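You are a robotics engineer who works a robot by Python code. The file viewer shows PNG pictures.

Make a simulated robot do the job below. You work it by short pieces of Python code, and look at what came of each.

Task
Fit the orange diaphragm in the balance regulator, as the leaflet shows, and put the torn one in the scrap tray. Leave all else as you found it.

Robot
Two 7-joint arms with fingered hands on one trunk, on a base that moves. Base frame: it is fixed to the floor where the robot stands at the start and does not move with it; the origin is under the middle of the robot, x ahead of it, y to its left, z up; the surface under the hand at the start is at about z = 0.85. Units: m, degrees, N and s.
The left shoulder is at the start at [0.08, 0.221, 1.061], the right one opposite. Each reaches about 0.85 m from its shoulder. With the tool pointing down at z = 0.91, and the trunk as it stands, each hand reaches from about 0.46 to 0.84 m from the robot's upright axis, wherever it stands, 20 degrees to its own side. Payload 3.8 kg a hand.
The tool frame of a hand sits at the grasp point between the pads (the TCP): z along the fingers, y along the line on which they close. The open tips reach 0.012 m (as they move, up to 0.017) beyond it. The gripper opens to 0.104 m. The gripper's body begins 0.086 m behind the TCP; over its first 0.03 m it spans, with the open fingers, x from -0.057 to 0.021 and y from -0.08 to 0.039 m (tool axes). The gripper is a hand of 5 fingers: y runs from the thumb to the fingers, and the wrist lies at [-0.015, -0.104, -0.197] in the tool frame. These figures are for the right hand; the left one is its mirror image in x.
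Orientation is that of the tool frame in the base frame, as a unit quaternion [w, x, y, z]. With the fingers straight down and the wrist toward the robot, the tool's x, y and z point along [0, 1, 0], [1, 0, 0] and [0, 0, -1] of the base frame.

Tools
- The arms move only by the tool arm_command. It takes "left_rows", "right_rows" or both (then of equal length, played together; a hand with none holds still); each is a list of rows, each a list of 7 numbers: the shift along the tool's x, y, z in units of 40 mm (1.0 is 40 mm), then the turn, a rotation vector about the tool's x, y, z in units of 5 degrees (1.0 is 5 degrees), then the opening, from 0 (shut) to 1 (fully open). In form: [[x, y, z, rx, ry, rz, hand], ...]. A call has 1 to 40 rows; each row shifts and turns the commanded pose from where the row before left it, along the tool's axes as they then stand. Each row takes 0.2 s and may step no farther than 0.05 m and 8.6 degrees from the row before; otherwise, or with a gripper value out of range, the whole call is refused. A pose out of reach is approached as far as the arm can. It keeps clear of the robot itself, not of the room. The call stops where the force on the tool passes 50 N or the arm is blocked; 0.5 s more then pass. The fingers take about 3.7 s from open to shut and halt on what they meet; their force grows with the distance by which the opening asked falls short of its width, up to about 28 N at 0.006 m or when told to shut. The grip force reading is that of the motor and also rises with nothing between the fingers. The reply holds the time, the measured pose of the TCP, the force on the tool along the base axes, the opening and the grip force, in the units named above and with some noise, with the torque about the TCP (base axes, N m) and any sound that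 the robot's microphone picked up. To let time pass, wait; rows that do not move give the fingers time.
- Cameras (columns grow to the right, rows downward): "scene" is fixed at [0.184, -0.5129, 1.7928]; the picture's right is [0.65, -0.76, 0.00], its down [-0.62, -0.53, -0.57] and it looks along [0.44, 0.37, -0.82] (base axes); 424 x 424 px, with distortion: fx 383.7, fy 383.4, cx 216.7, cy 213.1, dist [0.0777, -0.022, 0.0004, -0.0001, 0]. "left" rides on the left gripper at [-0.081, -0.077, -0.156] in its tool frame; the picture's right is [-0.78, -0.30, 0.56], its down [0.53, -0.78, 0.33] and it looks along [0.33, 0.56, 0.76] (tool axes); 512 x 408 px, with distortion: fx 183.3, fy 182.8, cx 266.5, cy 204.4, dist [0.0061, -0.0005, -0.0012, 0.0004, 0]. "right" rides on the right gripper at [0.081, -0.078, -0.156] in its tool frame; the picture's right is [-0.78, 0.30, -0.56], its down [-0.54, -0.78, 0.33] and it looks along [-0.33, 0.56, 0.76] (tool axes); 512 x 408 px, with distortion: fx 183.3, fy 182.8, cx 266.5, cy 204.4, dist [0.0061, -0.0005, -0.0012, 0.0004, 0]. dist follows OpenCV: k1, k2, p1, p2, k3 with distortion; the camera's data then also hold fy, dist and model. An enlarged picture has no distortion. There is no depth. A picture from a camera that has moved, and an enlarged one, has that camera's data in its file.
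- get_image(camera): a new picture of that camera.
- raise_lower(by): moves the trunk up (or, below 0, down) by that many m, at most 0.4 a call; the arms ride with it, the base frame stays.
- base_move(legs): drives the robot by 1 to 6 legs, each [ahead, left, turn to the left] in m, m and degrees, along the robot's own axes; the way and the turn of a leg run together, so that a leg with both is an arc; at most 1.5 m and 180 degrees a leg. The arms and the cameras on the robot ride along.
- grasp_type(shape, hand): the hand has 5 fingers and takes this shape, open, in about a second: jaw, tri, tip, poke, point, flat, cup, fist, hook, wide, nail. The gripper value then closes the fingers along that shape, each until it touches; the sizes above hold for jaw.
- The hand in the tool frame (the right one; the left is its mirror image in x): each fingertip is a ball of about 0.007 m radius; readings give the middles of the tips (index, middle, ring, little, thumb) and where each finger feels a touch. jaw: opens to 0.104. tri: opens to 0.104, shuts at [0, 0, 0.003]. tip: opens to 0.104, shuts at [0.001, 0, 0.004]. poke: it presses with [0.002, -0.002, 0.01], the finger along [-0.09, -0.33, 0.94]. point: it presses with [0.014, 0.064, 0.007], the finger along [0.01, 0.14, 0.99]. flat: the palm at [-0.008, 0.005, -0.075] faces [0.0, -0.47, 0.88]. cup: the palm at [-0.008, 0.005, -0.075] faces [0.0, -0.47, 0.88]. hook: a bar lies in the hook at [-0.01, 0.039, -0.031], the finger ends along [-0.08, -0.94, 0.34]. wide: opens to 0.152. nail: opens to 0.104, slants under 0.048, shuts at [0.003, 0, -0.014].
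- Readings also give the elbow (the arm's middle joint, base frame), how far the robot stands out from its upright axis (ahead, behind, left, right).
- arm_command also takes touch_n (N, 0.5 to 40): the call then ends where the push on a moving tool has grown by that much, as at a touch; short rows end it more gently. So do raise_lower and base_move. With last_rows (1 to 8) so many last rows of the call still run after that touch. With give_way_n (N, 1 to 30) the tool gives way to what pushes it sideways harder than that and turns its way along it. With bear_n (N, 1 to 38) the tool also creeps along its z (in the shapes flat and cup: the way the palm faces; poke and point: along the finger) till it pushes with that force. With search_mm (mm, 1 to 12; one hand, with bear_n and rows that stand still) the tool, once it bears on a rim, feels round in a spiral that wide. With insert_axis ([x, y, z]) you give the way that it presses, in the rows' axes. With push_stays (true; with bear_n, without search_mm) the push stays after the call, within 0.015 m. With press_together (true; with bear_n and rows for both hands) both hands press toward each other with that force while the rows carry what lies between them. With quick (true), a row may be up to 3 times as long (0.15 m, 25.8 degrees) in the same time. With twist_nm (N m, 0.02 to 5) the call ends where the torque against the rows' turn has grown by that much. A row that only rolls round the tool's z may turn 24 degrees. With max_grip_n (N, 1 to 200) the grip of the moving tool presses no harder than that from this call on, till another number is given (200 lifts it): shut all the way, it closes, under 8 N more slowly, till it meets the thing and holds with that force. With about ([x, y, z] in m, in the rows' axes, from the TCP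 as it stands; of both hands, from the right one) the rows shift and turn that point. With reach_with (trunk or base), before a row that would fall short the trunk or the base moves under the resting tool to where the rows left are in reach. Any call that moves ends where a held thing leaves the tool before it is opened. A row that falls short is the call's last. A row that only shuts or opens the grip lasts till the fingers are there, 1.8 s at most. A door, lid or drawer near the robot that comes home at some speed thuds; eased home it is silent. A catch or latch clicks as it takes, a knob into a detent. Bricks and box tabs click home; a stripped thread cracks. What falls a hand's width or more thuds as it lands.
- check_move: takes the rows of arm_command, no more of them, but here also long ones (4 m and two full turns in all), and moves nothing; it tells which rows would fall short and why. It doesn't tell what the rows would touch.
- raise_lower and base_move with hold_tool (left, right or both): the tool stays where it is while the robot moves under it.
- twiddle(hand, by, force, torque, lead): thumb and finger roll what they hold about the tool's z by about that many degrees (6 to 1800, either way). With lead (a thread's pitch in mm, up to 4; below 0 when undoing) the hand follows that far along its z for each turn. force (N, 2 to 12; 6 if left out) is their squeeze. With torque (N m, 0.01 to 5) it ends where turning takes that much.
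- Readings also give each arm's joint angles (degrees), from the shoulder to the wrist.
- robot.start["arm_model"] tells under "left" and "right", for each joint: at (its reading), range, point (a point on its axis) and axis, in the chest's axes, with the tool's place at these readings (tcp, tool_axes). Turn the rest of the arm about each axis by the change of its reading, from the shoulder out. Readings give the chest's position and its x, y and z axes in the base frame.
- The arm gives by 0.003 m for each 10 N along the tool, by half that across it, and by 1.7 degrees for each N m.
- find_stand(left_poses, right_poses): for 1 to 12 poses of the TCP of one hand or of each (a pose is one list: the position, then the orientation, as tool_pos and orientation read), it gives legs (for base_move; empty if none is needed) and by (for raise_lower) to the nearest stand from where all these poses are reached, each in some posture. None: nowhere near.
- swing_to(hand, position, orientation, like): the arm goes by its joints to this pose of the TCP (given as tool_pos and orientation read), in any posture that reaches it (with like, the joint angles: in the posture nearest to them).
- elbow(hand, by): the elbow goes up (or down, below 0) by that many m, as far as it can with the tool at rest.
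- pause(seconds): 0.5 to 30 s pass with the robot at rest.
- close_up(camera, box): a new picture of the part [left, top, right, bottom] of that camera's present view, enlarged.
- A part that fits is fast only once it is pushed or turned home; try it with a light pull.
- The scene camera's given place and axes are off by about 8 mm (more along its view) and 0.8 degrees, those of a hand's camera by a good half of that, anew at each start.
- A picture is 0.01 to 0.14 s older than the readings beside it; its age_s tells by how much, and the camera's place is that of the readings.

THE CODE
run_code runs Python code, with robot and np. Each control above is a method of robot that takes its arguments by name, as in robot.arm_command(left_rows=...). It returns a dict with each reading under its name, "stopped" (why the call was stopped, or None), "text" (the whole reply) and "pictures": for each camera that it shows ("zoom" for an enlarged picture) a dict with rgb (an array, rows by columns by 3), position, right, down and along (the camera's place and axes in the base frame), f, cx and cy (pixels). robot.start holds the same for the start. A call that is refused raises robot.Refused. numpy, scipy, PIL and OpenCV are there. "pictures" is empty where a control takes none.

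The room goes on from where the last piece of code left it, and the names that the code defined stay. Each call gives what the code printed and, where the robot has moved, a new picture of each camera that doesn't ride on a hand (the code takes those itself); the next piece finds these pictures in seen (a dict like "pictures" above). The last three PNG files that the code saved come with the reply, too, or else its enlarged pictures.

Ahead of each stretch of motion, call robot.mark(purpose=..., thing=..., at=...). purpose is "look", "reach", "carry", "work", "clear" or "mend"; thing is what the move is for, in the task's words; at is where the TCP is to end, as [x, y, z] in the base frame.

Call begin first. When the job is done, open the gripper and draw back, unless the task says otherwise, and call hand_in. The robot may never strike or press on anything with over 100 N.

Request:
begin()

```text
The code runs in /workdir/runs/start0.
time: 0.0
left_tool_pos: [0.5983, 0.1175, 1.1438]
left_orientation: [0.0, 0.707, 0.707, 0.0]
left_contact_force: [0.1, 0.1, 0.3]
left_torque: [0.0, 0.03, -0.04]
left_grip_width: 0.1035
left_grasp_force: 0.1
left_shape: jaw
left_fingertips: [[-0.0057, 0.058, 0.0033], [0.0121, 0.0585, 0.0032], [0.0289, 0.0599, 0.0], [0.0429, 0.0572, -0.0198], [-0.0003, -0.0592, 0.0017]]
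left_joint angles: [105.4, 19.2, -39.2, 82.0, 47.0, -115.2, 37.1]
left_elbow: [0.3612, 0.3017, 1.09]
right_tool_pos: [0.5119, -0.3458, 1.1691]
right_orientation: [0.0, 0.707, 0.707, -0.001]
right_contact_force: [0.0, 0.2, 0.4]
right_torque: [0.0, 0.02, -0.01]
right_grip_width: 0.1034
right_grasp_force: 0.0
right_shape: jaw
right_fingertips: [[0.0061, 0.058, 0.0029], [-0.0111, 0.0587, 0.0042], [-0.0281, 0.0593, -0.0002], [-0.043, 0.057, -0.019], [0.0003, -0.0595, 0.0019]]
right_joint angles: [7.2, 122.7, 36.5, 93.3, 112.8, -77.3, 22.2]
right_elbow: [0.125, -0.4588, 1.2304]
trunk travel left (down, up): [-0.149, 0.307]
robot x, y, heading: [0.0014, -0.0002, -0.2]
stands out: [0.674, 0.321, 0.377, 0.533]
chest position: [0.0403, 0.0001, 1.0705]
chest axes: [[0.9697, 0.0, -0.2445], [0.0, 1.0, 0.0001], [0.2445, -0.0001, 0.9697]]
at 0 s; pictures: scene
```

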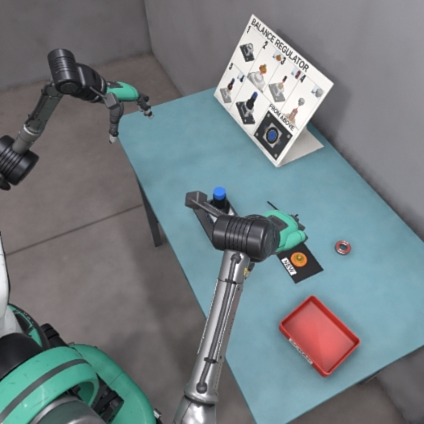

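```python
from PIL import Image
import os
print(robot.start.keys())
def save(p,name):
    Image.fromarray(p['rgb']).save(name)
r=robot.close_up(camera='scene',box=[205,5,345,175]); print(r['text']); 
p=r['pictures']['zoom']; print(p['rgb'].shape, {k:v for k,v in p.items() if k!='rgb'}); save(p,'a.png')
r=robot.get_image(camera='left'); save(r['pictures']['left'],'b.png')
r=robot.get_image(camera='right'); save(r['pictures']['right'],'c.png')
```

```text
dict_keys(['stopped', 'text', 'time', 'left_tool_pos', 'left_orientation', 'left_contact_force', 'left_torque', 'left_grip_width', 'left_grasp_force', 'left_shape', 'left_fingertips', 'left_joint angles', 'left_elbow', 'right_tool_pos', 'right_orientation', 'right_contact_force', 'right_torque', 'right_grip_width', 'right_grasp_force', 'right_shape', 'right_fingertips', 'right_joint angles', 'right_elbow', 'trunk travel left (down, up)', 'robot x, y, heading', 'stands out', 'chest position', 'chest axes', 'pictures', 'arm_model'])
2.55 times; it has an f, cx and cy of its own
(424, 424, 3) {'position': array([ 0.184 , -0.5129,  1.7928]), 'right': array([ 0.6487, -0.761 ,  0.    ]), 'down': array([-0.6233, -0.5314, -0.5736]), 'along': array([ 0.4365,  0.3721, -0.8191]), 'f': 977.3, 'cx': 64.9, 'cy': 520.2, 'age_s': 0.041}
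at 0 s; pictures: a.png, b.png, c.png
```

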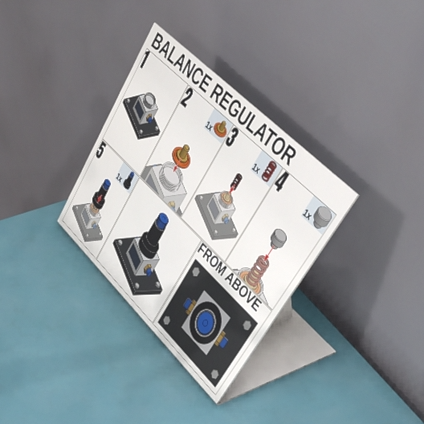

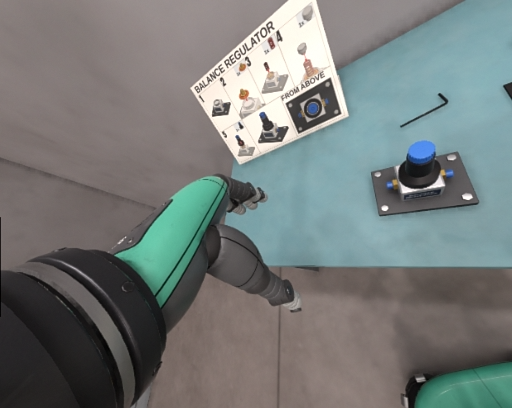

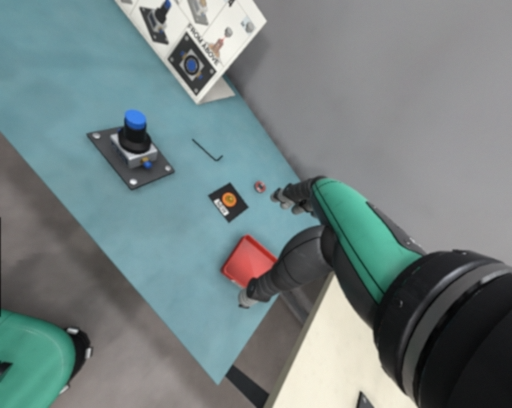

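```python
def cu(cam,box,name=None,up=2):
    r=robot.close_up(camera=cam,box=box); p=r['pictures']['zoom']
    if name:
        im=Image.fromarray(p['rgb']); im=im.resize((im.width*up,im.height*up),Image.LANCZOS); im.save(name)
    return p
cu('scene',[225,20,295,90],'a.png')
cu('scene',[262,55,332,130],'b.png')
cu('left',[185,0,355,165],'c.png')
```

```text
at 0 s; pictures: a.png, b.png, c.png
```

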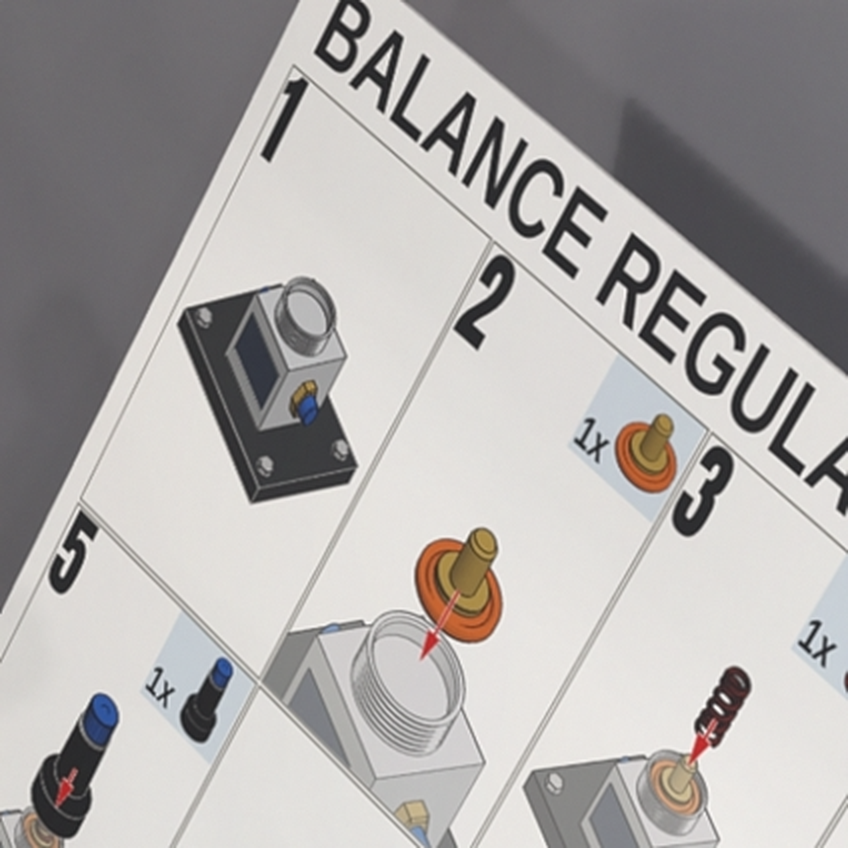

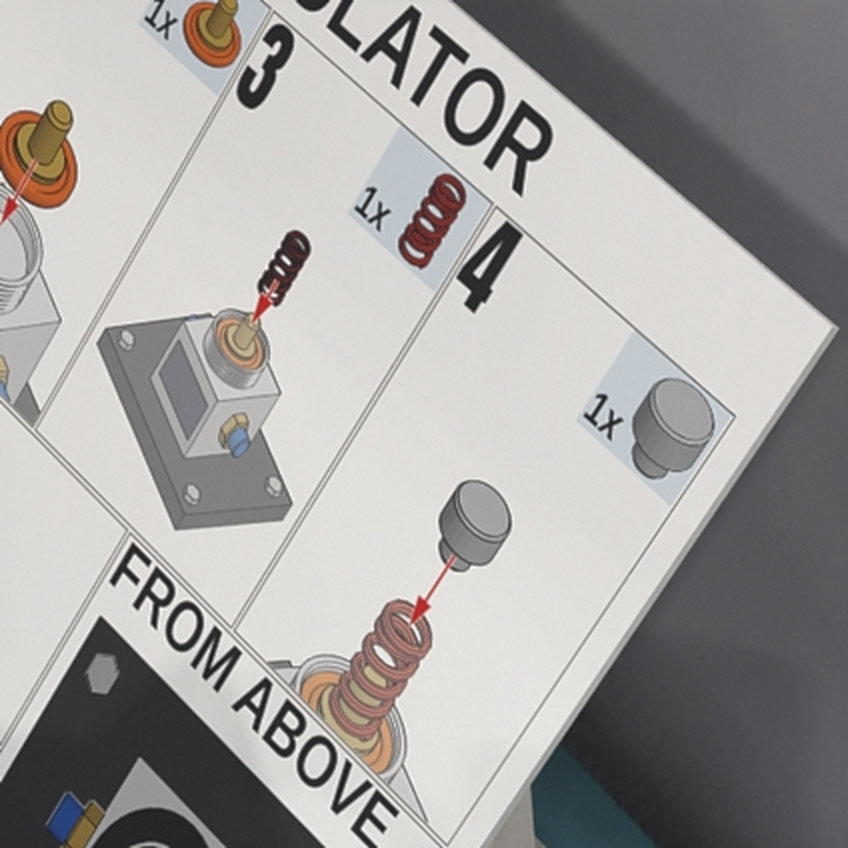

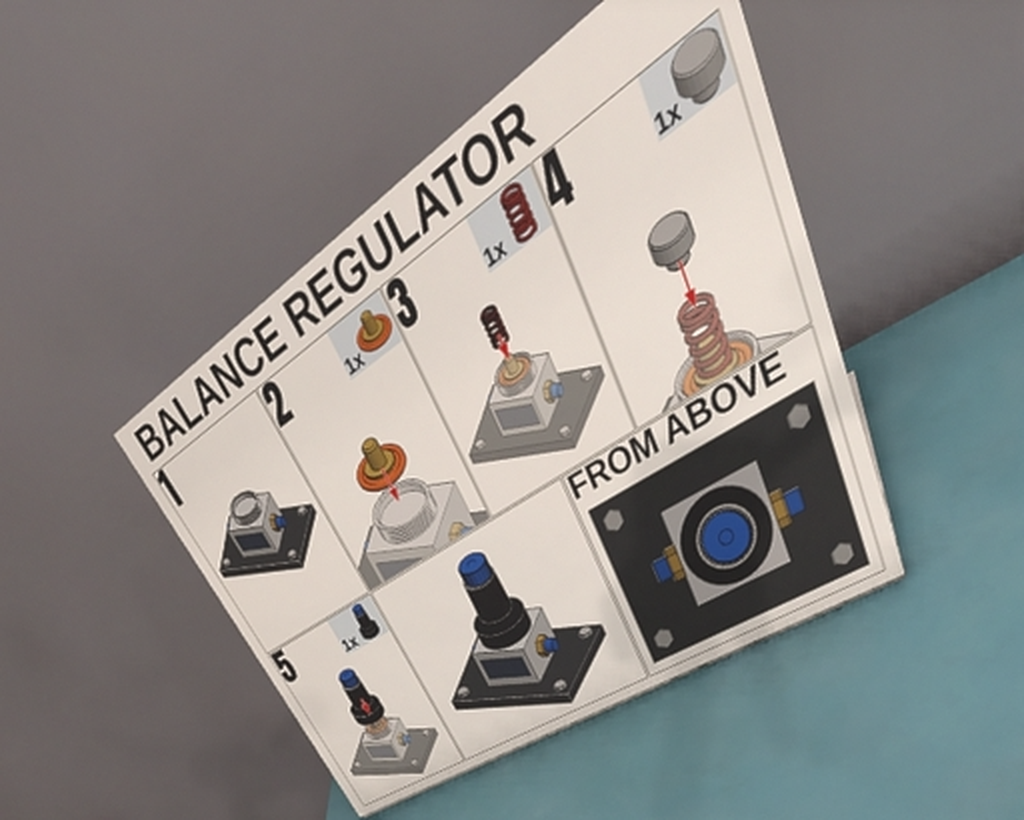

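```python
pl=cu('left',[365,125,485,225],'a.png')
pr=cu('right',[80,100,180,195],'b.png')
ps=cu('scene',[275,225,360,290],'c.png')
```

```text
at 0 s; pictures: a.png, b.png, c.png
```

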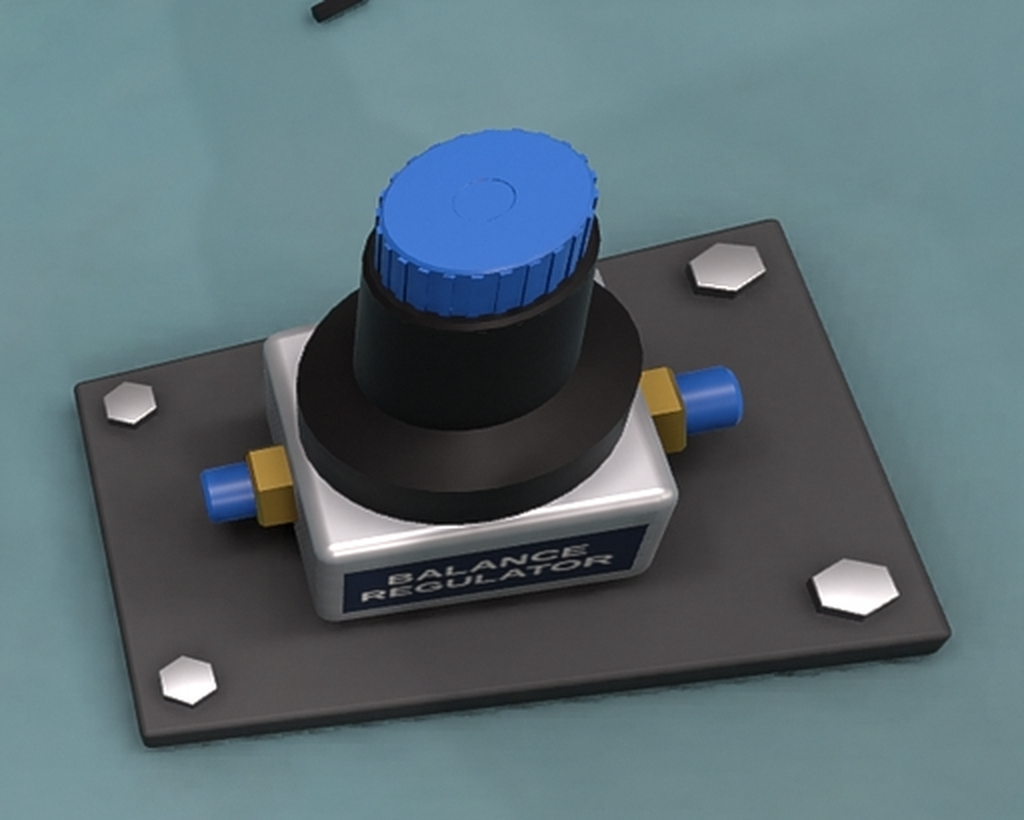

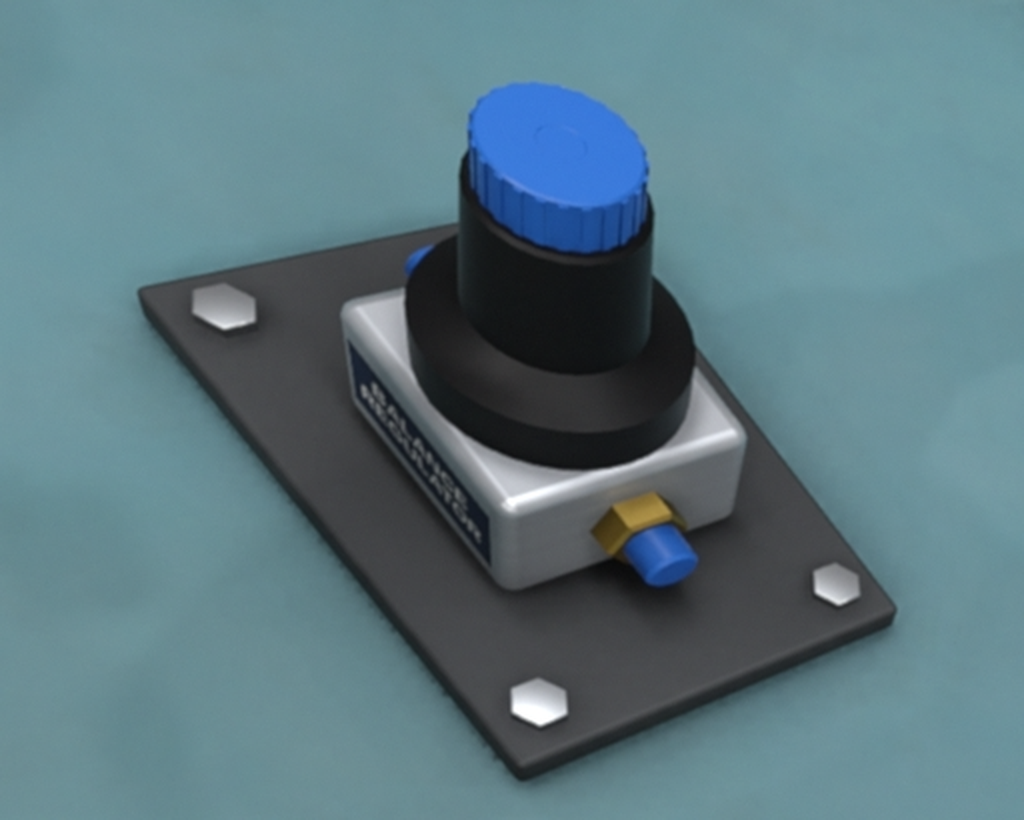

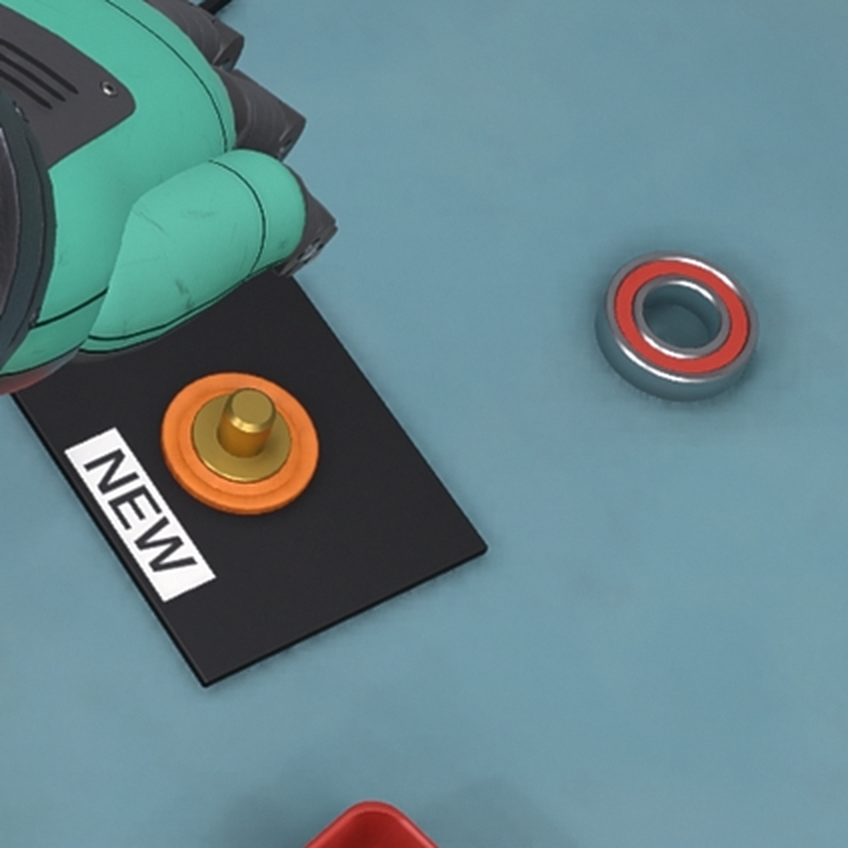

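```python
cu('scene',[210,60,280,130],'a.png')
ps2=cu('scene',[185,170,255,240],'b.png')
ps3=cu('scene',[270,285,370,385],'c.png')
```

```text
at 0 s; pictures: a.png, b.png, c.png
```

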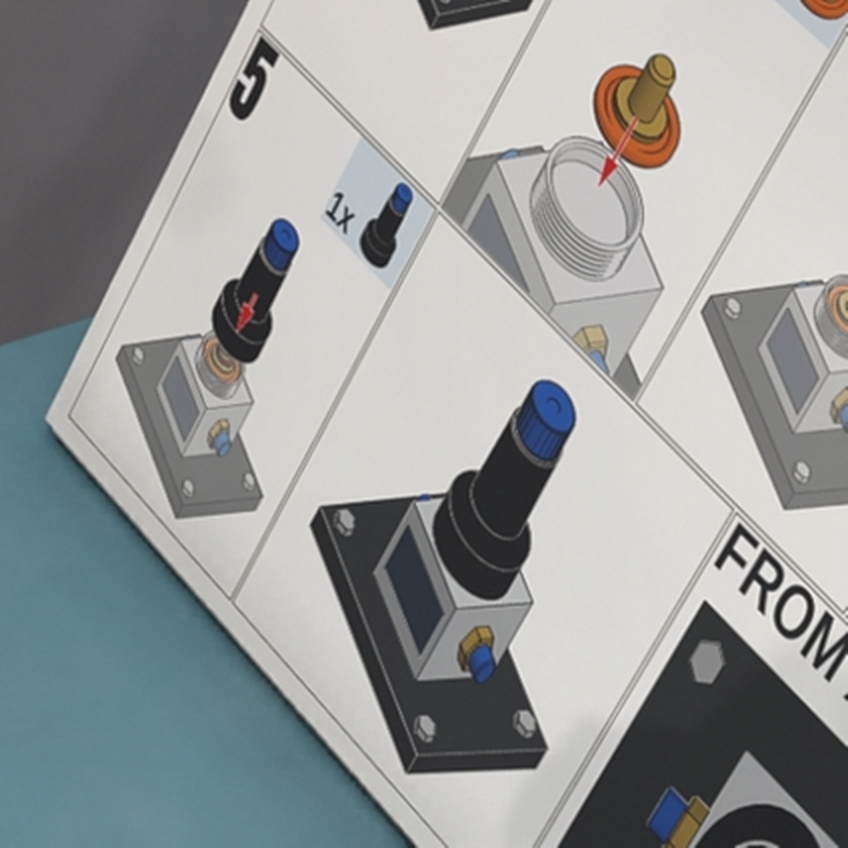

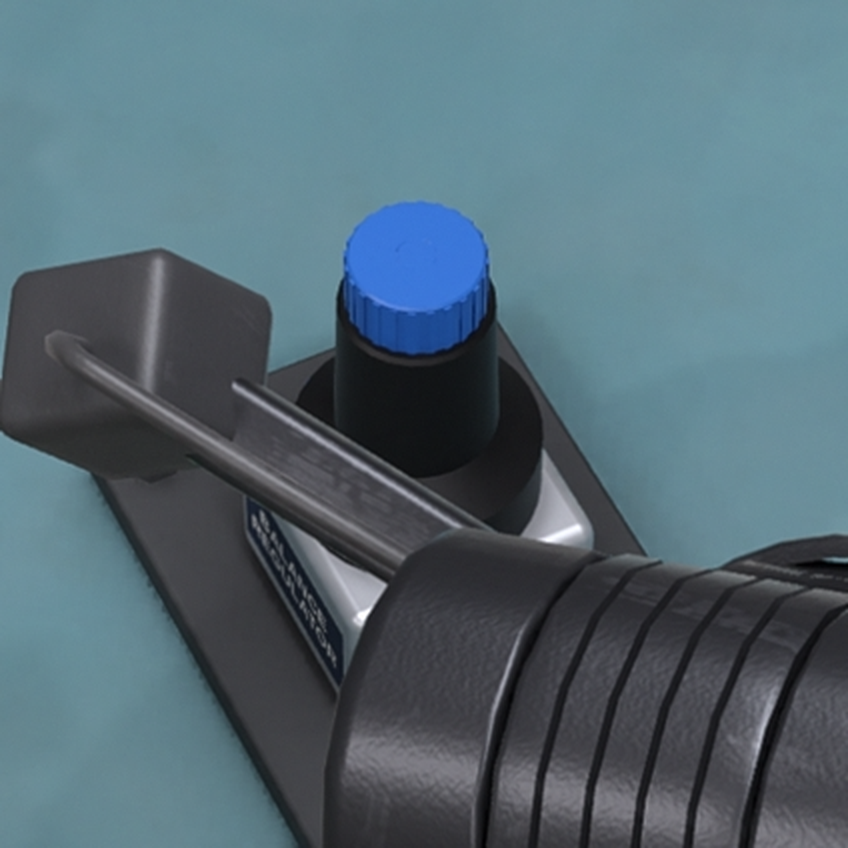

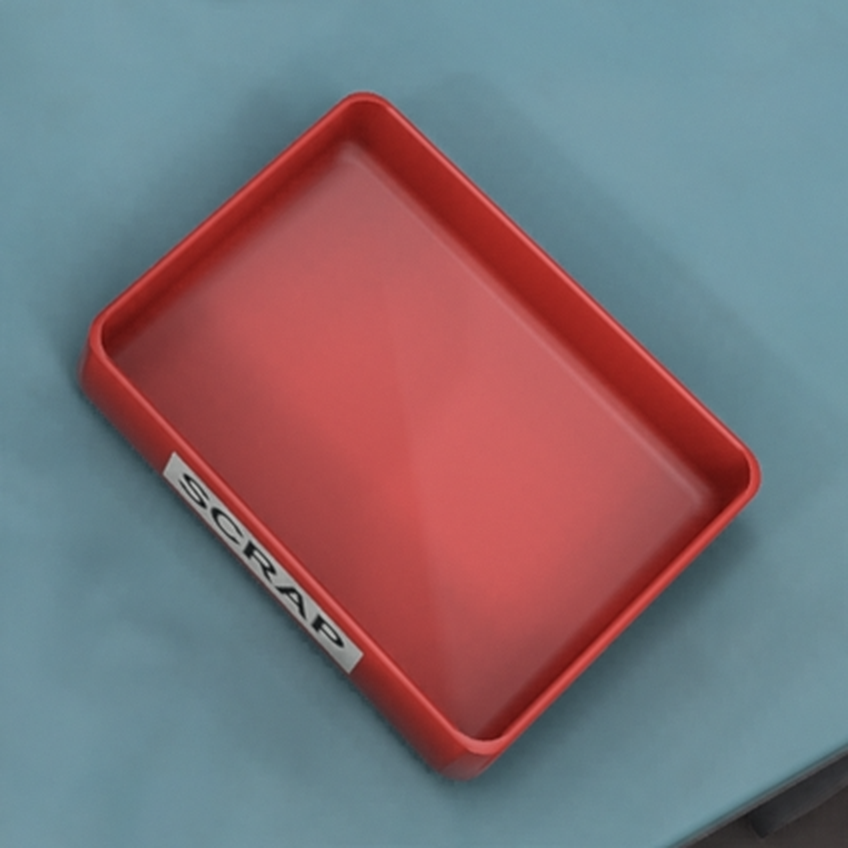

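```python
import cv2
from scipy.spatial.transform import Rotation as Rot, Slerp
from scipy.optimize import least_squares
np.set_printoptions(precision=4,suppress=True,linewidth=160)
def ray(p,u,v,up=2):
    u=(u+0.5)/up-0.5; v=(v+0.5)/up-0.5
    d=np.array(p['along'])+np.array(p['right'])*(u-p['cx'])/p['f']+np.array(p['down'])*(v-p['cy'])/p['f']
    return np.array(p['position']),d/np.linalg.norm(d)
def proj(p,X,up=2):
    d=np.asarray(X)-np.array(p['position'])
    z=d@np.array(p['along'])
    u=p['cx']+p['f']*(d@np.array(p['right']))/z; v=p['cy']+p['f']*(d@np.array(p['down']))/z
    return np.stack([(u+0.5)*up-0.5,(v+0.5)*up-0.5],-1)
def tri(rays):
    A=np.zeros((3,3));b=np.zeros(3)
    for o,d in rays:
        M=np.eye(3)-np.outer(d,d);A+=M;b+=M@o
    X=np.linalg.solve(A,b)
    return X,[round(float(np.linalg.norm(np.cross(X-o,d))),4) for o,d in rays]
def onz(p,u,v,z,up=2):
    o,d=ray(p,u,v,up); return o+d*(z-o[2])/d[2]
print({k:v for k,v in pl.items() if k!='rgb'});print({k:v for k,v in pr.items() if k!='rgb'})
print('knob',tri([ray(pl,485,201),ray(pr,559,144)]),tri([ray(pl,485,201),ray(pr,559,144),ray(ps2,416,256)]))
for n,a,b in [('B',(727,266),(836,583)),('C',(855,586),(539,701)),('D',(188,679),(224,305)),('cB',(776,220),(896,608)),('cC',(950,632),(522,768)),('cD',(146,738),(139,290)),('bodyC',(672,492),(508,503)),('bodyD',(322,555),(347,308))]:
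    print(n,tri([ray(pl,*a),ray(pr,*b)]))
print('new',onz(ps,241,441,0.855),onz(ps,252,410,0.88))
for uv in [(365,92),(762,475),(487,755),(90,335)]: print('tray',onz(ps3,*uv,0.88))
pr2=cu('right',[200,165,280,230],'a.png')
print(robot.start['arm_model'])
```

```text
{'position': array([0.5213, 0.0359, 1.3002]), 'right': array([-0.2959, -0.7766, -0.5563]), 'down': array([-0.7773,  0.5342, -0.3324]), 'along': array([ 0.5553,  0.334 , -0.7617]), 'f': 751.0, 'cx': -388.6, 'cy': 324.3, 'age_s': 0.037}
{'position': array([ 0.4351, -0.2639,  1.3264]), 'right': array([ 0.2958, -0.7762,  0.5568]), 'down': array([-0.7772, -0.5344, -0.3323]), 'along': array([ 0.5555, -0.3345, -0.7614]), 'f': 790.9, 'cx': 842.1, 'cy': 449.0, 'age_s': 0.033}
knob (array([ 0.6776, -0.1006,  0.9813]), [0.004, 0.004]) (array([ 0.6778, -0.1011,  0.9801]), [0.0036, 0.0044, 0.0012])
B (array([ 0.6902, -0.1742,  0.8575]), [0.0047, 0.0047])
C (array([ 0.6132, -0.1401,  0.8576]), [0.0047, 0.0047])
D (array([ 0.6636, -0.0262,  0.8579]), [0.0048, 0.0048])
cB (array([ 0.6961, -0.1901,  0.8531]), [0.0049, 0.0049])
cC (array([ 0.5974, -0.1468,  0.8523]), [0.0044, 0.0044])
cD (array([ 0.657 , -0.0101,  0.8527]), [0.0052, 0.0052])
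bodyC (array([ 0.6377, -0.1157,  0.8983]), [0.0047, 0.0047])
bodyD (array([ 0.6627, -0.0602,  0.8942]), [0.0042, 0.0042])
new [ 0.7127 -0.3582  0.855 ] [ 0.7083 -0.3594  0.88  ]
tray [ 0.6349 -0.4439  0.88  ]
tray [ 0.6102 -0.5875  0.88  ]
tray [ 0.498  -0.5682  0.88  ]
tray [ 0.5225 -0.4243  0.88  ]
{'left': {'at': [105.39, 19.22, -39.24, 81.99, 47.04, -115.17, 37.07], 'range': [[-66.0, 170.0], [-23.0, 147.0], [-147.0, 147.0], [2.0, 144.0], [-164.0, 164.0], [-115.0, 115.0], [-172.0, 172.0]], 'point': [[0.0396, 0.1521, 0.0002], [0.0396, 0.2212, 0.0002], [0.1194, 0.25, 0.0222], [0.3053, 0.2997, 0.0972], [0.3448, 0.2545, 0.1882], [0.3719, 0.1328, 0.3732], [0.4148, 0.1328, 0.3387]], 'axis': [[0.0, -1.0, 0.0001], [-0.2657, 0.0001, 0.964], [-0.9103, -0.3293, -0.2509], [0.4139, -0.7314, -0.542], [-0.1218, 0.5455, -0.8292], [-0.3781, -0.798, -0.4694], [-0.7788, 0.0, 0.6273]], 'slides': [False, False, False, False, False, False, False], 'tcp': [0.5214, 0.1178, 0.2074], 'tool_axes': [[0.0, 1.0, 0.0], [0.9697, 0.0, 0.2445], [0.2445, 0.0, -0.9697]]}, 'right': {'at': [7.2, 122.72, 36.46, 93.26, 112.81, -77.34, 22.16], 'range': [[-66.0, 170.0], [-23.0, 147.0], [-147.0, 147.0], [2.0, 144.0], [-164.0, 164.0], [-115.0, 115.0], [-172.0, 172.0]], 'point': [[0.0396, -0.152, 0.0002], [0.0396, -0.221, 0.0002], [0.0337, -0.2947, 0.0472], [0.0415, -0.4572, 0.1745], [0.1182, -0.4428, 0.2507], [0.2827, -0.3606, 0.3768], [0.3255, -0.3606, 0.3423]], 'axis': [[0.0, -1.0, 0.0001], [-0.9921, 0.0, -0.1256], [-0.0679, -0.8413, 0.5363], [-0.6746, 0.4348, 0.5966], [0.7377, 0.3686, 0.5655], [0.2376, -0.9259, 0.2937], [0.7783, 0.0005, -0.6279]], 'slides': [False, False, False, False, False, False, False], 'tcp': [0.4321, -0.3455, 0.211], 'tool_axes': [[-0.0008, 1.0, -0.0001], [0.9699, 0.0008, 0.2436], [0.2436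, 0.0001, -0.9699]]}}
at 0 s; pictures: a.png
```

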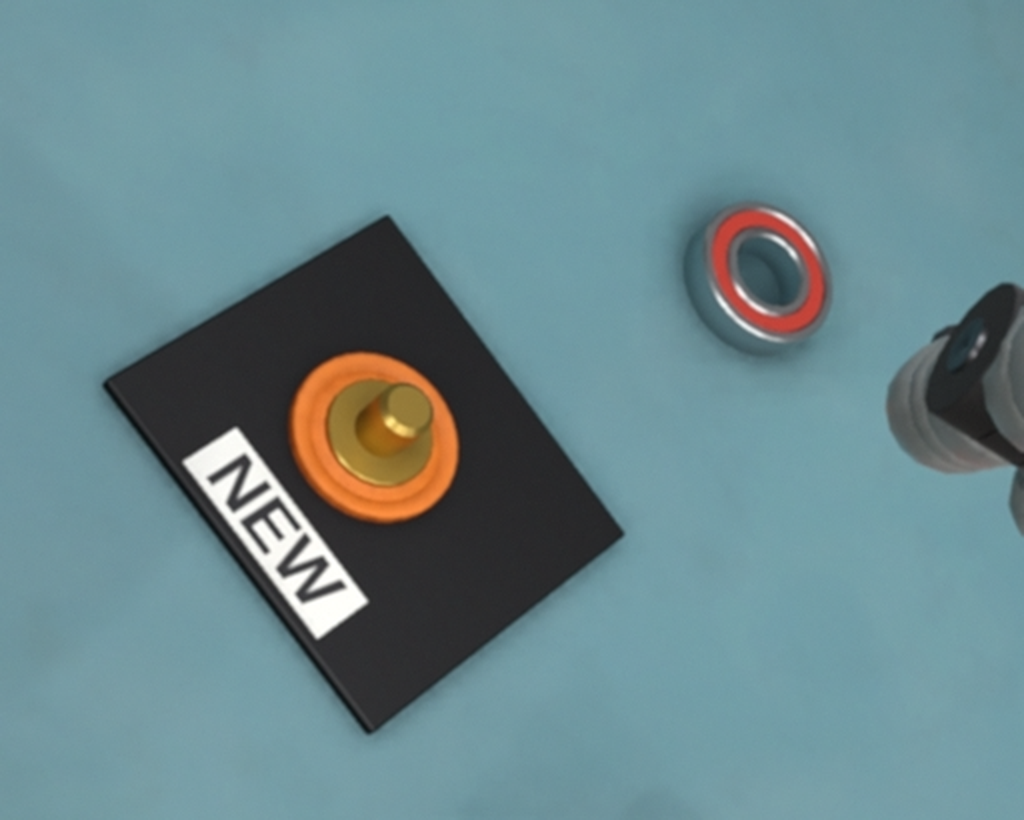

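```python
R0=np.array([[0,1,0],[1,0,0],[0,0,-1.]]).T
def Ryaw(y,tilt=0):
    return Rot.from_euler('z',y,degrees=True).as_matrix()@R0@Rot.from_euler('x',tilt,degrees=True).as_matrix()
def q2R(q): return Rot.from_quat([q[1],q[2],q[3],q[0]]).as_matrix()
def R2q(R):
    q=Rot.from_matrix(R).as_quat(); return [float(q[3]),float(q[0]),float(q[1]),float(q[2])]
S=dict(robot.start)
def upd(r):
    for k,v in r.items():
        if k!='pictures': S[k]=v
    return r
def pose(h): return np.array(S[h+'_tool_pos']),q2R(S[h+'_orientation'])
def yawof(R): return np.degrees(np.arctan2(R[1,1],R[0,1]))
def rows_from(p,R,poses):
    rows=[]
    for (p2,R2,g) in poses:
        d=R.T@(np.array(p2)-p)/0.04; w=np.degrees(Rot.from_matrix(R.T@R2).as_rotvec())/5
        rows.append([float(x) for x in list(d)+list(w)+[g]]); p=np.array(p2);R=R2
    return rows
C=np.array([0.677,-0.100])
p,R=pose('right')
for y0 in [-60,-45,-30]:
    ps_=[([*C,1.05],Ryaw(y0),1),([*C,0.945],Ryaw(y0),1)]+[([*C,0.945],Ryaw(y),1) for y in range(y0+15,181,15)]
    print(y0,robot.check_move(right_rows=rows_from(p,R,ps_))['text'])
p,R=pose('left')
ps_=[([*C,1.05],Ryaw(0),1),([*C,0.945],Ryaw(0),1)]+[([*C,0.945],Ryaw(y),1) for y in range(-15,-181,-15)]
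print(robot.check_move(left_rows=rows_from(p,R,ps_))['text'])
```

```text
-60 right hand would fall short: row 1, 2, 3, 4, 5, 6, 10, 11, 12, 13, 14, 15, 16, 17, 18 (row 1: joint 2 at its end (1 is at the shoulder); short by 0.114 m and 21.0 degrees; no clear posture reaches the last pose from here; it does with the base 0.2 m ahead and 0.0 to the left; with reach_with the robot looks for a place from which the rows are in reach)
right fingertips at the last pose, as now bent (base frame): [[0.619, -0.105, 0.943], [0.618, -0.088, 0.942], [0.618, -0.071, 0.946], [0.62, -0.056, 0.965], [0.736, -0.099, 0.944]]
-45 right hand would fall short: row 1, 2, 3, 4, 5, 9, 10, 11, 12, 13, 14, 15, 16, 17 (row 1: joint 2 at its end (1 is at the shoulder); short by 0.098 m and 14.0 degrees; no clear posture reaches the last pose from here; it does with the base 0.2 m ahead and 0.0 to the left; with reach_with the robot looks for a place from which the rows are in reach)
right fingertips at the last pose, as now bent (base frame): [[0.619, -0.105, 0.943], [0.618, -0.088, 0.942], [0.618, -0.071, 0.946], [0.62, -0.056, 0.965], [0.736, -0.099, 0.944]]
-30 right hand would fall short: row 1, 2, 3, 4, 8, 9, 10, 11, 12, 13, 14, 15, 16 (row 1: joint 2 at its end (1 is at the shoulder); short by 0.079 m and 7.0 degrees; no clear posture reaches the last pose from here; it does with the base 0.2 m ahead and 0.0 to the left; with reach_with the robot looks for a place from which the rows are in reach)
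right fingertips at the last pose, as now bent (base frame): [[0.619, -0.105, 0.943], [0.618, -0.088, 0.942], [0.618, -0.071, 0.946], [0.62, -0.056, 0.965], [0.736, -0.099, 0.944]]
left hand would fall short: row 8, 9, 10, 11, 12, 13, 14 (row 8: the arm is stretched; short by 0.002 m and 18.0 degrees; no clear posture reaches the last pose from here; it does with the base 0.3 m ahead and 0.0 to the left; with reach_with the robot looks for a place from which the rows are in reach)
left fingertips at the last pose, as now bent (base frame): [[0.618, -0.094, 0.942], [0.617, -0.111, 0.941], [0.616, -0.128, 0.945], [0.619, -0.143, 0.964], [0.735, -0.1, 0.943]]
at 0 s; pictures: scene
```

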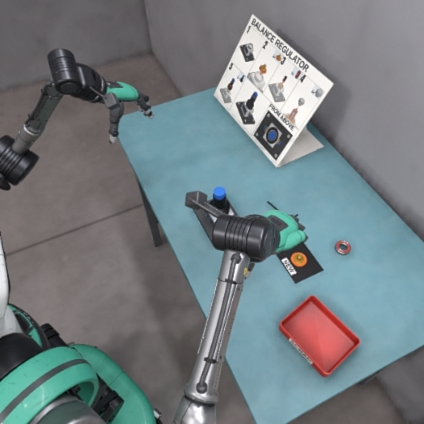

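```python
AM=robot.start['arm_model']
def fk(h,q,chest=None):
    m=AM[h]; T=np.eye(4); pts=[]
    for i in range(7):
        a=np.array(m['axis'][i]);a=a/np.linalg.norm(a);pt=np.array(m['point'][i])
        pts.append(T[:3,:3]@pt+T[:3,3])
        Ri=cv2.Rodrigues(a*np.radians(q[i]-m['at'][i]))[0]
        Ti=np.eye(4);Ti[:3,:3]=Ri;Ti[:3,3]=pt-Ri@pt; T=T@Ti
    p=T[:3,:3]@np.array(m['tcp'])+T[:3,3]; R=T[:3,:3]@np.array(m['tool_axes']).T
    cp,cR=chest if chest else (np.array(S['chest position']),np.array(S['chest axes']).T)
    return cp+cR@p,cR@R,[cp+cR@x for x in pts]
print(fk('right',S['right_joint angles'])[:2])
def ik(h,p,R,q0,chest=None,w=1e-4):
    lo,hi=np.array(AM[h]['range']).T
    def f(q):
        pp,RR,_=fk(h,q,chest)
        return np.r_[(pp-p),0.2*Rot.from_matrix(RR@R.T).as_rotvec(),w*np.radians(q-q0)]
    s=least_squares(f,np.clip(q0,lo+1.01,hi-1.01),bounds=(lo+1,hi-1))
    return s.x,np.linalg.norm(s.fun[:6])
p,R=pose('right')
for y0 in [-20,-10,0,10,20]:
    ps_=[([*C,1.02],Ryaw(y0),1),([*C,0.945],Ryaw(y0),1)]+[([*C,0.945],Ryaw(y),1) for y in range(y0+10,101,10)]
    print(y0,robot.check_move(right_rows=rows_from(p,R,ps_))['text'].split('\n')[0])
rng=np.random.default_rng(0)
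for y in range(-45,121,15):
    q,e=ik('right',np.array([*C,0.945]),Ryaw(y),np.array([70,20,20,70,0,-60,0.]))
    print(y,q.round(0),round(e,4),fk('right',q)[2][3])
```

```text
(array([ 0.5109, -0.3451,  1.1696]), array([[-0.0012,  1.0001,  0.0001],
       [ 1.    ,  0.0012,  0.0007],
       [ 0.0007,  0.0001, -1.0001]]))
-20 right hand would fall short: row 1, 2, 3, 4, 5, 10, 11, 12, 13, 14 (row 1: joint 2 at its end (1 is at the shoulder); short by 0.06 m and 4.0 degrees; the last pose is in reach with the trunk moved by -0.05 m; with reach_with the robot looks for a place from which the rows are in reach)
-10 right hand would fall short: row 1, 2, 3, 4, 9, 10, 11, 12, 13 (row 1: joint 2 at its end (1 is at the shoulder); short by 0.045 m and 1.0 degrees; the last pose is in reach with the trunk moved by -0.05 m; with reach_with the robot looks for a place from which the rows are in reach)
0 right hand would fall short: row 1, 2, 3, 8, 9, 10, 11, 12 (row 1: joint 2 at its end (1 is at the shoulder); short by 0.032 m and 0.0 degrees; the last pose is in reach with the trunk moved by -0.05 m; with reach_with the robot looks for a place from which the rows are in reach)
10 right hand would fall short: row 1, 2, 7, 8, 9, 10, 11 (row 1: joint 2 at its end (1 is at the shoulder); short by 0.021 m and 1.0 degrees; the last pose is in reach with the trunk moved by -0.05 m; with reach_with the robot looks for a place from which the rows are in reach)
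20 right hand would fall short: row 1, 2, 6, 7, 8, 9, 10 (row 1: joint 2 at its end (1 is at the shoulder); short by 0.013 m and 1.0 degrees; the last pose is in reach with the trunk moved by -0.05 m; with reach_with the robot looks for a place from which the rows are in reach)
-45 [  76.  -18.   -8.   66.  -36. -108.   47.] 0.0 [ 0.3357 -0.1253  0.956 ]
-30 [  72.  -16.   -8.   74.  -29. -104.   33.] 0.0 [ 0.3314 -0.1353  0.9383]
-15 [  70.  -14.   -7.   79.  -19. -102.   20.] 0.0 [ 0.3301 -0.149   0.9275]
0 [  70.  -10.   -7.   81.   -8. -100.    8.] 0.0 [ 0.3319 -0.1656  0.9231]
15 [  70.   -7.   -5.   80.    4. -100.   -4.] 0.0 [ 0.3359 -0.1821  0.9248]
30 [  72.   -5.   -4.   76.   15. -100.  -17.] 0.0 [ 0.3415 -0.1945  0.9328]
45 [  76.   -4.   -1.   70.   23. -101.  -31.] 0.0 [ 0.3487 -0.2005  0.9474]
60 [  80.   -4.    2.   61.   28. -104.  -45.] 0.0 [ 0.3571 -0.2012  0.9699]
75 [  87.   -5.    7.   48.   29. -106.  -62.] 0.0 [ 0.3658 -0.1995  1.0035]
90 [  99.   -5.   16.   24.   21. -106.  -80.] 0.0 [ 0.3717 -0.2029  1.0656]
105 [ 107.    1.  -34.   11.   72. -102.  -91.] 0.0153 [ 0.3696 -0.2108  1.0992]
120 [ 107.    1.  -39.   11.   76. -107. -104.] 0.0321 [ 0.3693 -0.2059  1.1001]
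at 0 s; pictures: scene
```

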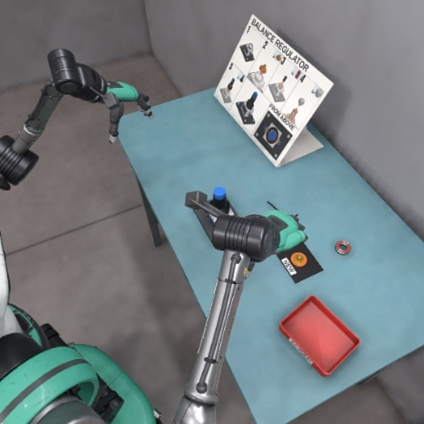

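```python
qs=np.array(S['right_joint angles'])
tgt=np.array([0.672,-0.108,1.06])
for yaw in [0,20]:
  for seed in [[70,-5,0,80,0,-100,0],[90,10,-25,80,30,-100,20],[90,10,25,80,-30,-100,-20],[110,20,-45,80,50,-100,30],[110,20,45,80,-50,-100,-30],[130,25,70,80,-70,-100,-30],[130,25,-70,80,70,-100,30],[90,10,25,80,150,100,160]]:
    q,e=ik('right',tgt,Ryaw(yaw),np.array(seed,float))
    path=np.array([fk('right',qs+(q-qs)*t)[0] for t in np.linspace(0,1,11)])
    print(yaw,q.round(0),round(e,4),'elbow',fk('right',q)[2][3],'len',np.linalg.norm(np.diff(path,axis=0),axis=1).sum().round(3),'mid',path[5])
sc=robot.start['pictures']['scene']
for uv in [(118,135),(255,424),(424,345),(424,240),(215,88),(277,167),(325,147)]: print(uv,onz(sc,*uv,0.85,up=1))
```

```text
0 [  87.  -10.   -4.   72.   -6. -109.    8.] 0.0 elbow [ 0.3618 -0.1679  1.004 ] len 0.923 mid [ 0.5474 -0.5542  0.9564]
0 [  92.    8.  -29.   72.   26. -106.   25.] 0.0 elbow [ 0.3689 -0.2494  1.0269] len 0.827 mid [ 0.5456 -0.5137  0.9699]
0 [  88.  -22.   11.   72.  -25. -106.   -3.] 0.0 elbow [ 0.3487 -0.117   1.0111] len 0.988 mid [ 0.5501 -0.5846  0.9574]
0 [102.  19. -49.  72.  47. -98.  36.] 0.0 elbow [ 0.3622 -0.2971  1.0675] len 0.767 mid [ 0.5496 -0.4867  0.9821]
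0 [  88.  -22.   11.   72.  -25. -106.   -3.] 0.0 elbow [ 0.3487 -0.1168  1.0112] len 0.988 mid [ 0.5501 -0.5847  0.9574]
0 [ 146.  -22.  146.   45. -135.  -68.   -8.] 0.0442 elbow [ 0.3018 -0.1268  1.2271] len 2.205 mid [ 0.2437 -0.9025  0.9412]
0 [115.  26. -73.  72.  67. -88.  43.] 0.0 elbow [ 0.3459 -0.3259  1.1224] len 0.717 mid [ 0.5596 -0.4559  0.9902]
0 [ 88. -22.  13.  73. 155. 106. 171.] 0.0173 elbow [ 0.3492 -0.1178  1.0118] len 1.424 mid [ 0.49   -0.7308  1.2959]
20 [  88.   -8.   -1.   70.    6. -108.   -9.] 0.0 elbow [ 0.3647 -0.1805  1.0081] len 0.897 mid [ 0.5436 -0.5511  0.9746]
20 [  92.   10.  -25.   70.   36. -102.    7.] 0.0 elbow [ 0.3677 -0.2593  1.0258] len 0.804 mid [ 0.5449 -0.5121  0.9862]
20 [  90.  -22.   19.   70.  -17. -107.  -22.] 0.0 elbow [ 0.3519 -0.1209  1.0215] len 0.982 mid [ 0.5428 -0.5908  0.978 ]
20 [100.  21. -45.  70.  56. -93.  16.] 0.0 elbow [ 0.3596 -0.3064  1.0616] len 0.749 mid [ 0.5497 -0.4879  0.9969]
20 [  90.  -22.   19.   70.  -17. -107.  -22.] 0.0 elbow [ 0.3518 -0.1203  1.0218] len 0.983 mid [ 0.5428 -0.5912  0.9781]
20 [ 149.  -22.  146.   55. -120.  -66.  -37.] 0.029 elbow [ 0.2921 -0.1268  1.2393] len 2.184 mid [ 0.2246 -0.9044  0.9789]
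20 [113.  29. -68.  70.  75. -82.  21.] 0.0 elbow [ 0.3439 -0.3365  1.1114] len 0.704 mid [ 0.5589 -0.4614  1.0035]
20 [ 90. -22.  18.  70. 163. 107. 158.] 0.0 elbow [ 0.352  -0.1212  1.0214] len 1.522 mid [ 0.4691 -0.7531  1.3   ]
(118, 135) [0.7162 0.3946 0.85  ]
(255, 424) [ 0.3159 -0.5095  0.85  ]
(424, 345) [ 0.7153 -0.7186  0.85  ]
(424, 240) [ 0.9995 -0.5966  0.85  ]
(215, 88) [1.1339 0.3056 0.85  ]
(277, 167) [ 0.9548 -0.1153  0.85  ]
(325, 147) [ 1.1356 -0.1872  0.85  ]
at 0 s; pictures: none, as the robot has not moved
```

```python
# extra calibration pictures from the start poses
PIC={'pl':('left',pl),'pr':('right',pr),'ps':('scene',ps),'ps2':('scene',ps2),'ps3':('scene',ps3),'pr2':('right',pr2)}
PIC['l_leaf']=('left',cu('left',[185,0,355,165]))
PIC['l_key']=('left',cu('left',[392,60,512,156]))
PIC['r_leaf']=('right',cu('right',[120,0,270,120]))
PIC['r_key']=('right',cu('right',[165,115,250,183]))
PIC['r_tray']=('right',cu('right',[205,225,290,293]))
PIC['s_leaf']=('scene',cu('scene',[205,5,345,175]))
PIC['s_leaf2']=('scene',cu('scene',[240,100,310,170]))
tgt=np.array([0.675,-0.104,1.08])
q,e=ik('right',tgt,Ryaw(20),np.array([110,25,-60,70,70,-85,20.]))
print(q,e)
for t in np.linspace(0,1,11):
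    pp,RR,pts=fk('right',qs+(q-qs)*t); print(pp,RR[:,2],pts[3])
robot.mark(purpose='reach',thing='bonnet of the balance regulator',at=tgt.tolist())
try:
    r=upd(robot.swing_to(hand='right',position=tgt.tolist(),orientation=R2q(Ryaw(20)),like=q.tolist())); print(r['text'])
except robot.Refused as e: print('refused',e)
```

```text
[110.9961  24.387  -60.9398  66.3284  69.7555 -86.7005  18.1654] 1.0150198716743615e-08
[ 0.5109 -0.3451  1.1696] [ 0.0001  0.0007 -1.0001] [ 0.1232 -0.4572  1.2295]
[ 0.4991 -0.4298  1.1628] [ 0.0625  0.115  -0.9915] [ 0.0976 -0.4848  1.1881]
[ 0.4922 -0.4885  1.1316] [ 0.103   0.234  -0.9668] [ 0.0885 -0.5035  1.1399]
[ 0.4994 -0.5154  1.0865] [ 0.1154  0.348  -0.9304] [ 0.0973 -0.5123  1.0913]
[ 0.5231 -0.5093  1.0406] [ 0.0962  0.4436 -0.8911] [ 0.1229 -0.5109  1.049 ]
[ 0.5592 -0.473   1.0056] [ 0.0478  0.5056 -0.8615] [ 0.1619 -0.4992  1.0187]
[ 0.5996 -0.4127  0.9886] [-0.0178  0.5197 -0.8542] [ 0.2089 -0.4779  1.0044]
[ 0.6358 -0.337   0.9911] [-0.0795  0.4754 -0.8762] [ 0.2575 -0.4477  1.008 ]
[ 0.6614 -0.2551  1.0102] [-0.111   0.3693 -0.9227] [ 0.3011 -0.4099  1.0289]
[ 0.6741 -0.1754  1.0412] [-0.0884  0.2062 -0.9746] [ 0.3339 -0.3661  1.0639]
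[ 0.675 -0.104  1.08 ] [-0.     -0.     -1.0001] [ 0.3517 -0.318   1.1084]
time: 4.0
left_tool_pos: [0.5981, 0.1174, 1.1436]
left_orientation: [0.0, 0.707, 0.707, 0.0]
left_contact_force: [-0.1, 0.2, 0.9]
left_torque: [0.0, -0.01, -0.01]
left_grip_width: 0.1035
left_grasp_force: 0.1
left_shape: jaw
left_fingertips: [[-0.0057, 0.058, 0.0033], [0.0121, 0.0585, 0.0032], [0.0289, 0.0599, 0.0], [0.0429, 0.0572, -0.0198], [-0.0003, -0.0592, 0.0017]]
left_joint angles: [105.3, 19.2, -39.2, 82.1, 47.0, -115.2, 37.1]
left_elbow: [0.3612, 0.3017, 1.09]
right_tool_pos: [0.6753, -0.1035, 1.0792]
right_orientation: [-0.001, 0.572, 0.82, 0.0]
right_contact_force: [1.1, 0.5, 0.6]
right_torque: [-0.01, 0.03, -0.03]
right_grip_width: 0.1034
right_grasp_force: 0.0
right_shape: jaw
right_fingertips: [[0.0061, 0.058, 0.0029], [-0.0111, 0.0587, 0.0042], [-0.0281, 0.0593, -0.0002], [-0.043, 0.057, -0.019], [0.0003, -0.0595, 0.0019]]
right_joint angles: [109.3, 23.7, -57.9, 66.6, 67.5, -88.1, 17.6]
right_elbow: [0.3562, -0.3159, 1.0996]
trunk travel left (down, up): [-0.149, 0.307]
robot x, y, heading: [0.0014, -0.0002, -0.2]
stands out: [0.753, 0.321, 0.377, 0.395]
chest position: [0.0403, -0.0, 1.0706]
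chest axes: [[0.9697, 0.0, -0.2443], [0.0, 1.0, 0.0002], [0.2443, -0.0002, 0.9697]]
at 4 s; pictures: scene, 030_zoom.png, 031_zoom.png, 032_zoom.png
```

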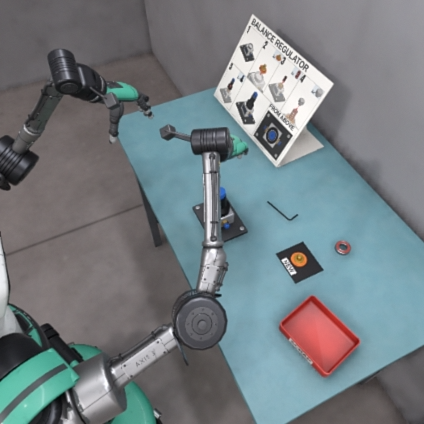

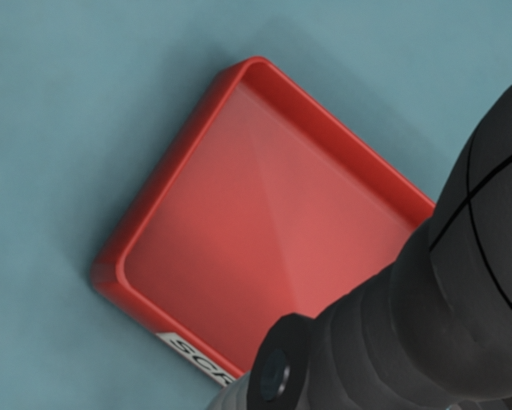

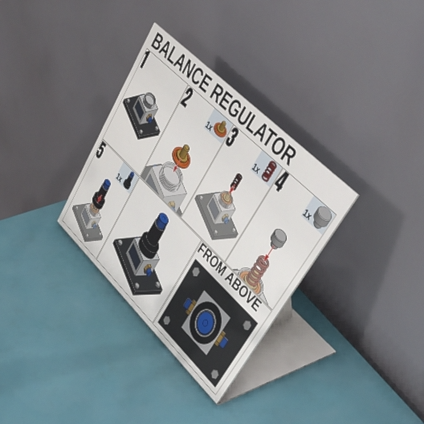

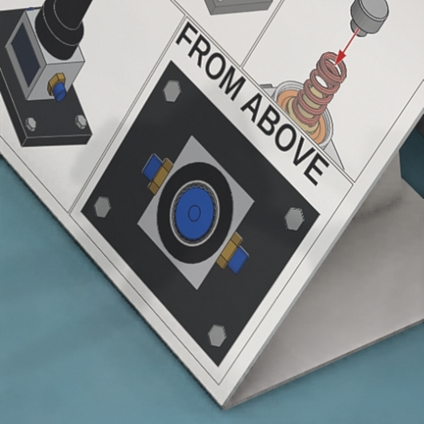

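```python
def show(r,h):
    print('t',r.get('time'),'stopped:',r['stopped'])
    known=set(robot.start.keys())
    for line in r['text'].split('\n'):
        k=line.split(':')[0]
        if k not in known: print('  *',line)
    for hh in ([h] if h!='both' else ['left','right']):
        p,R=pose(hh)
        print(' ',hh,p,'yaw %.1f'%yawof(R),'z',R[:,2],'F',r[hh+'_contact_force'],'T',r[hh+'_torque'],'w',r[hh+'_grip_width'],'g',r[hh+'_grasp_force'])
        print('   q',r[hh+'_joint angles'],'tips',r[hh+'_fingertips'])
r=upd(robot.grasp_type(shape='tip',hand='right')); show(r,'right')
def gi(cam,name=None,up=2):
    p=robot.get_image(camera=cam)['pictures'][cam]
    if name:
        im=Image.fromarray(p['rgb']); im.resize((im.width*up,im.height*up),Image.LANCZOS).save(name)
    return p
def look(cam,X,half,key=None,name=None):
    p=gi(cam); u,v=proj(p,X,up=1); H,W=p['rgb'].shape[:2]
    hv=half*H/W
    u=np.clip(u,half,W-half); v=np.clip(v,hv,H-hv)
    z=cu(cam,[int(u-half),int(v-hv),int(u+half),int(v+hv)],name)
    if key: PIC[key]=(cam,z)
    return z
gi('right','a.png')
look('right',[*C,0.9],75,'r1','b.png')
gi('left','c.png');
```

```text
t 4.9 stopped: None
  right [ 0.6753 -0.1033  1.0791] yaw 20.1 z [-0.0005  0.0028 -1.    ] F [0.4, -0.2, 0.2] T [-0.04, -0.02, -0.02] w 0.1036 g 0.0
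   q [109.3, 23.7, -57.9, 66.6, 67.5, -88.1, 17.7] tips [[0.0006, 0.0583, 0.0028], [-0.0091, -0.0044, -0.0435], [-0.0248, -0.0079, -0.0494], [-0.0369, -0.0094, -0.0558], [0.0003, -0.0595, 0.0019]]
at 5 s; pictures: scene, a.png, b.png, c.png
```

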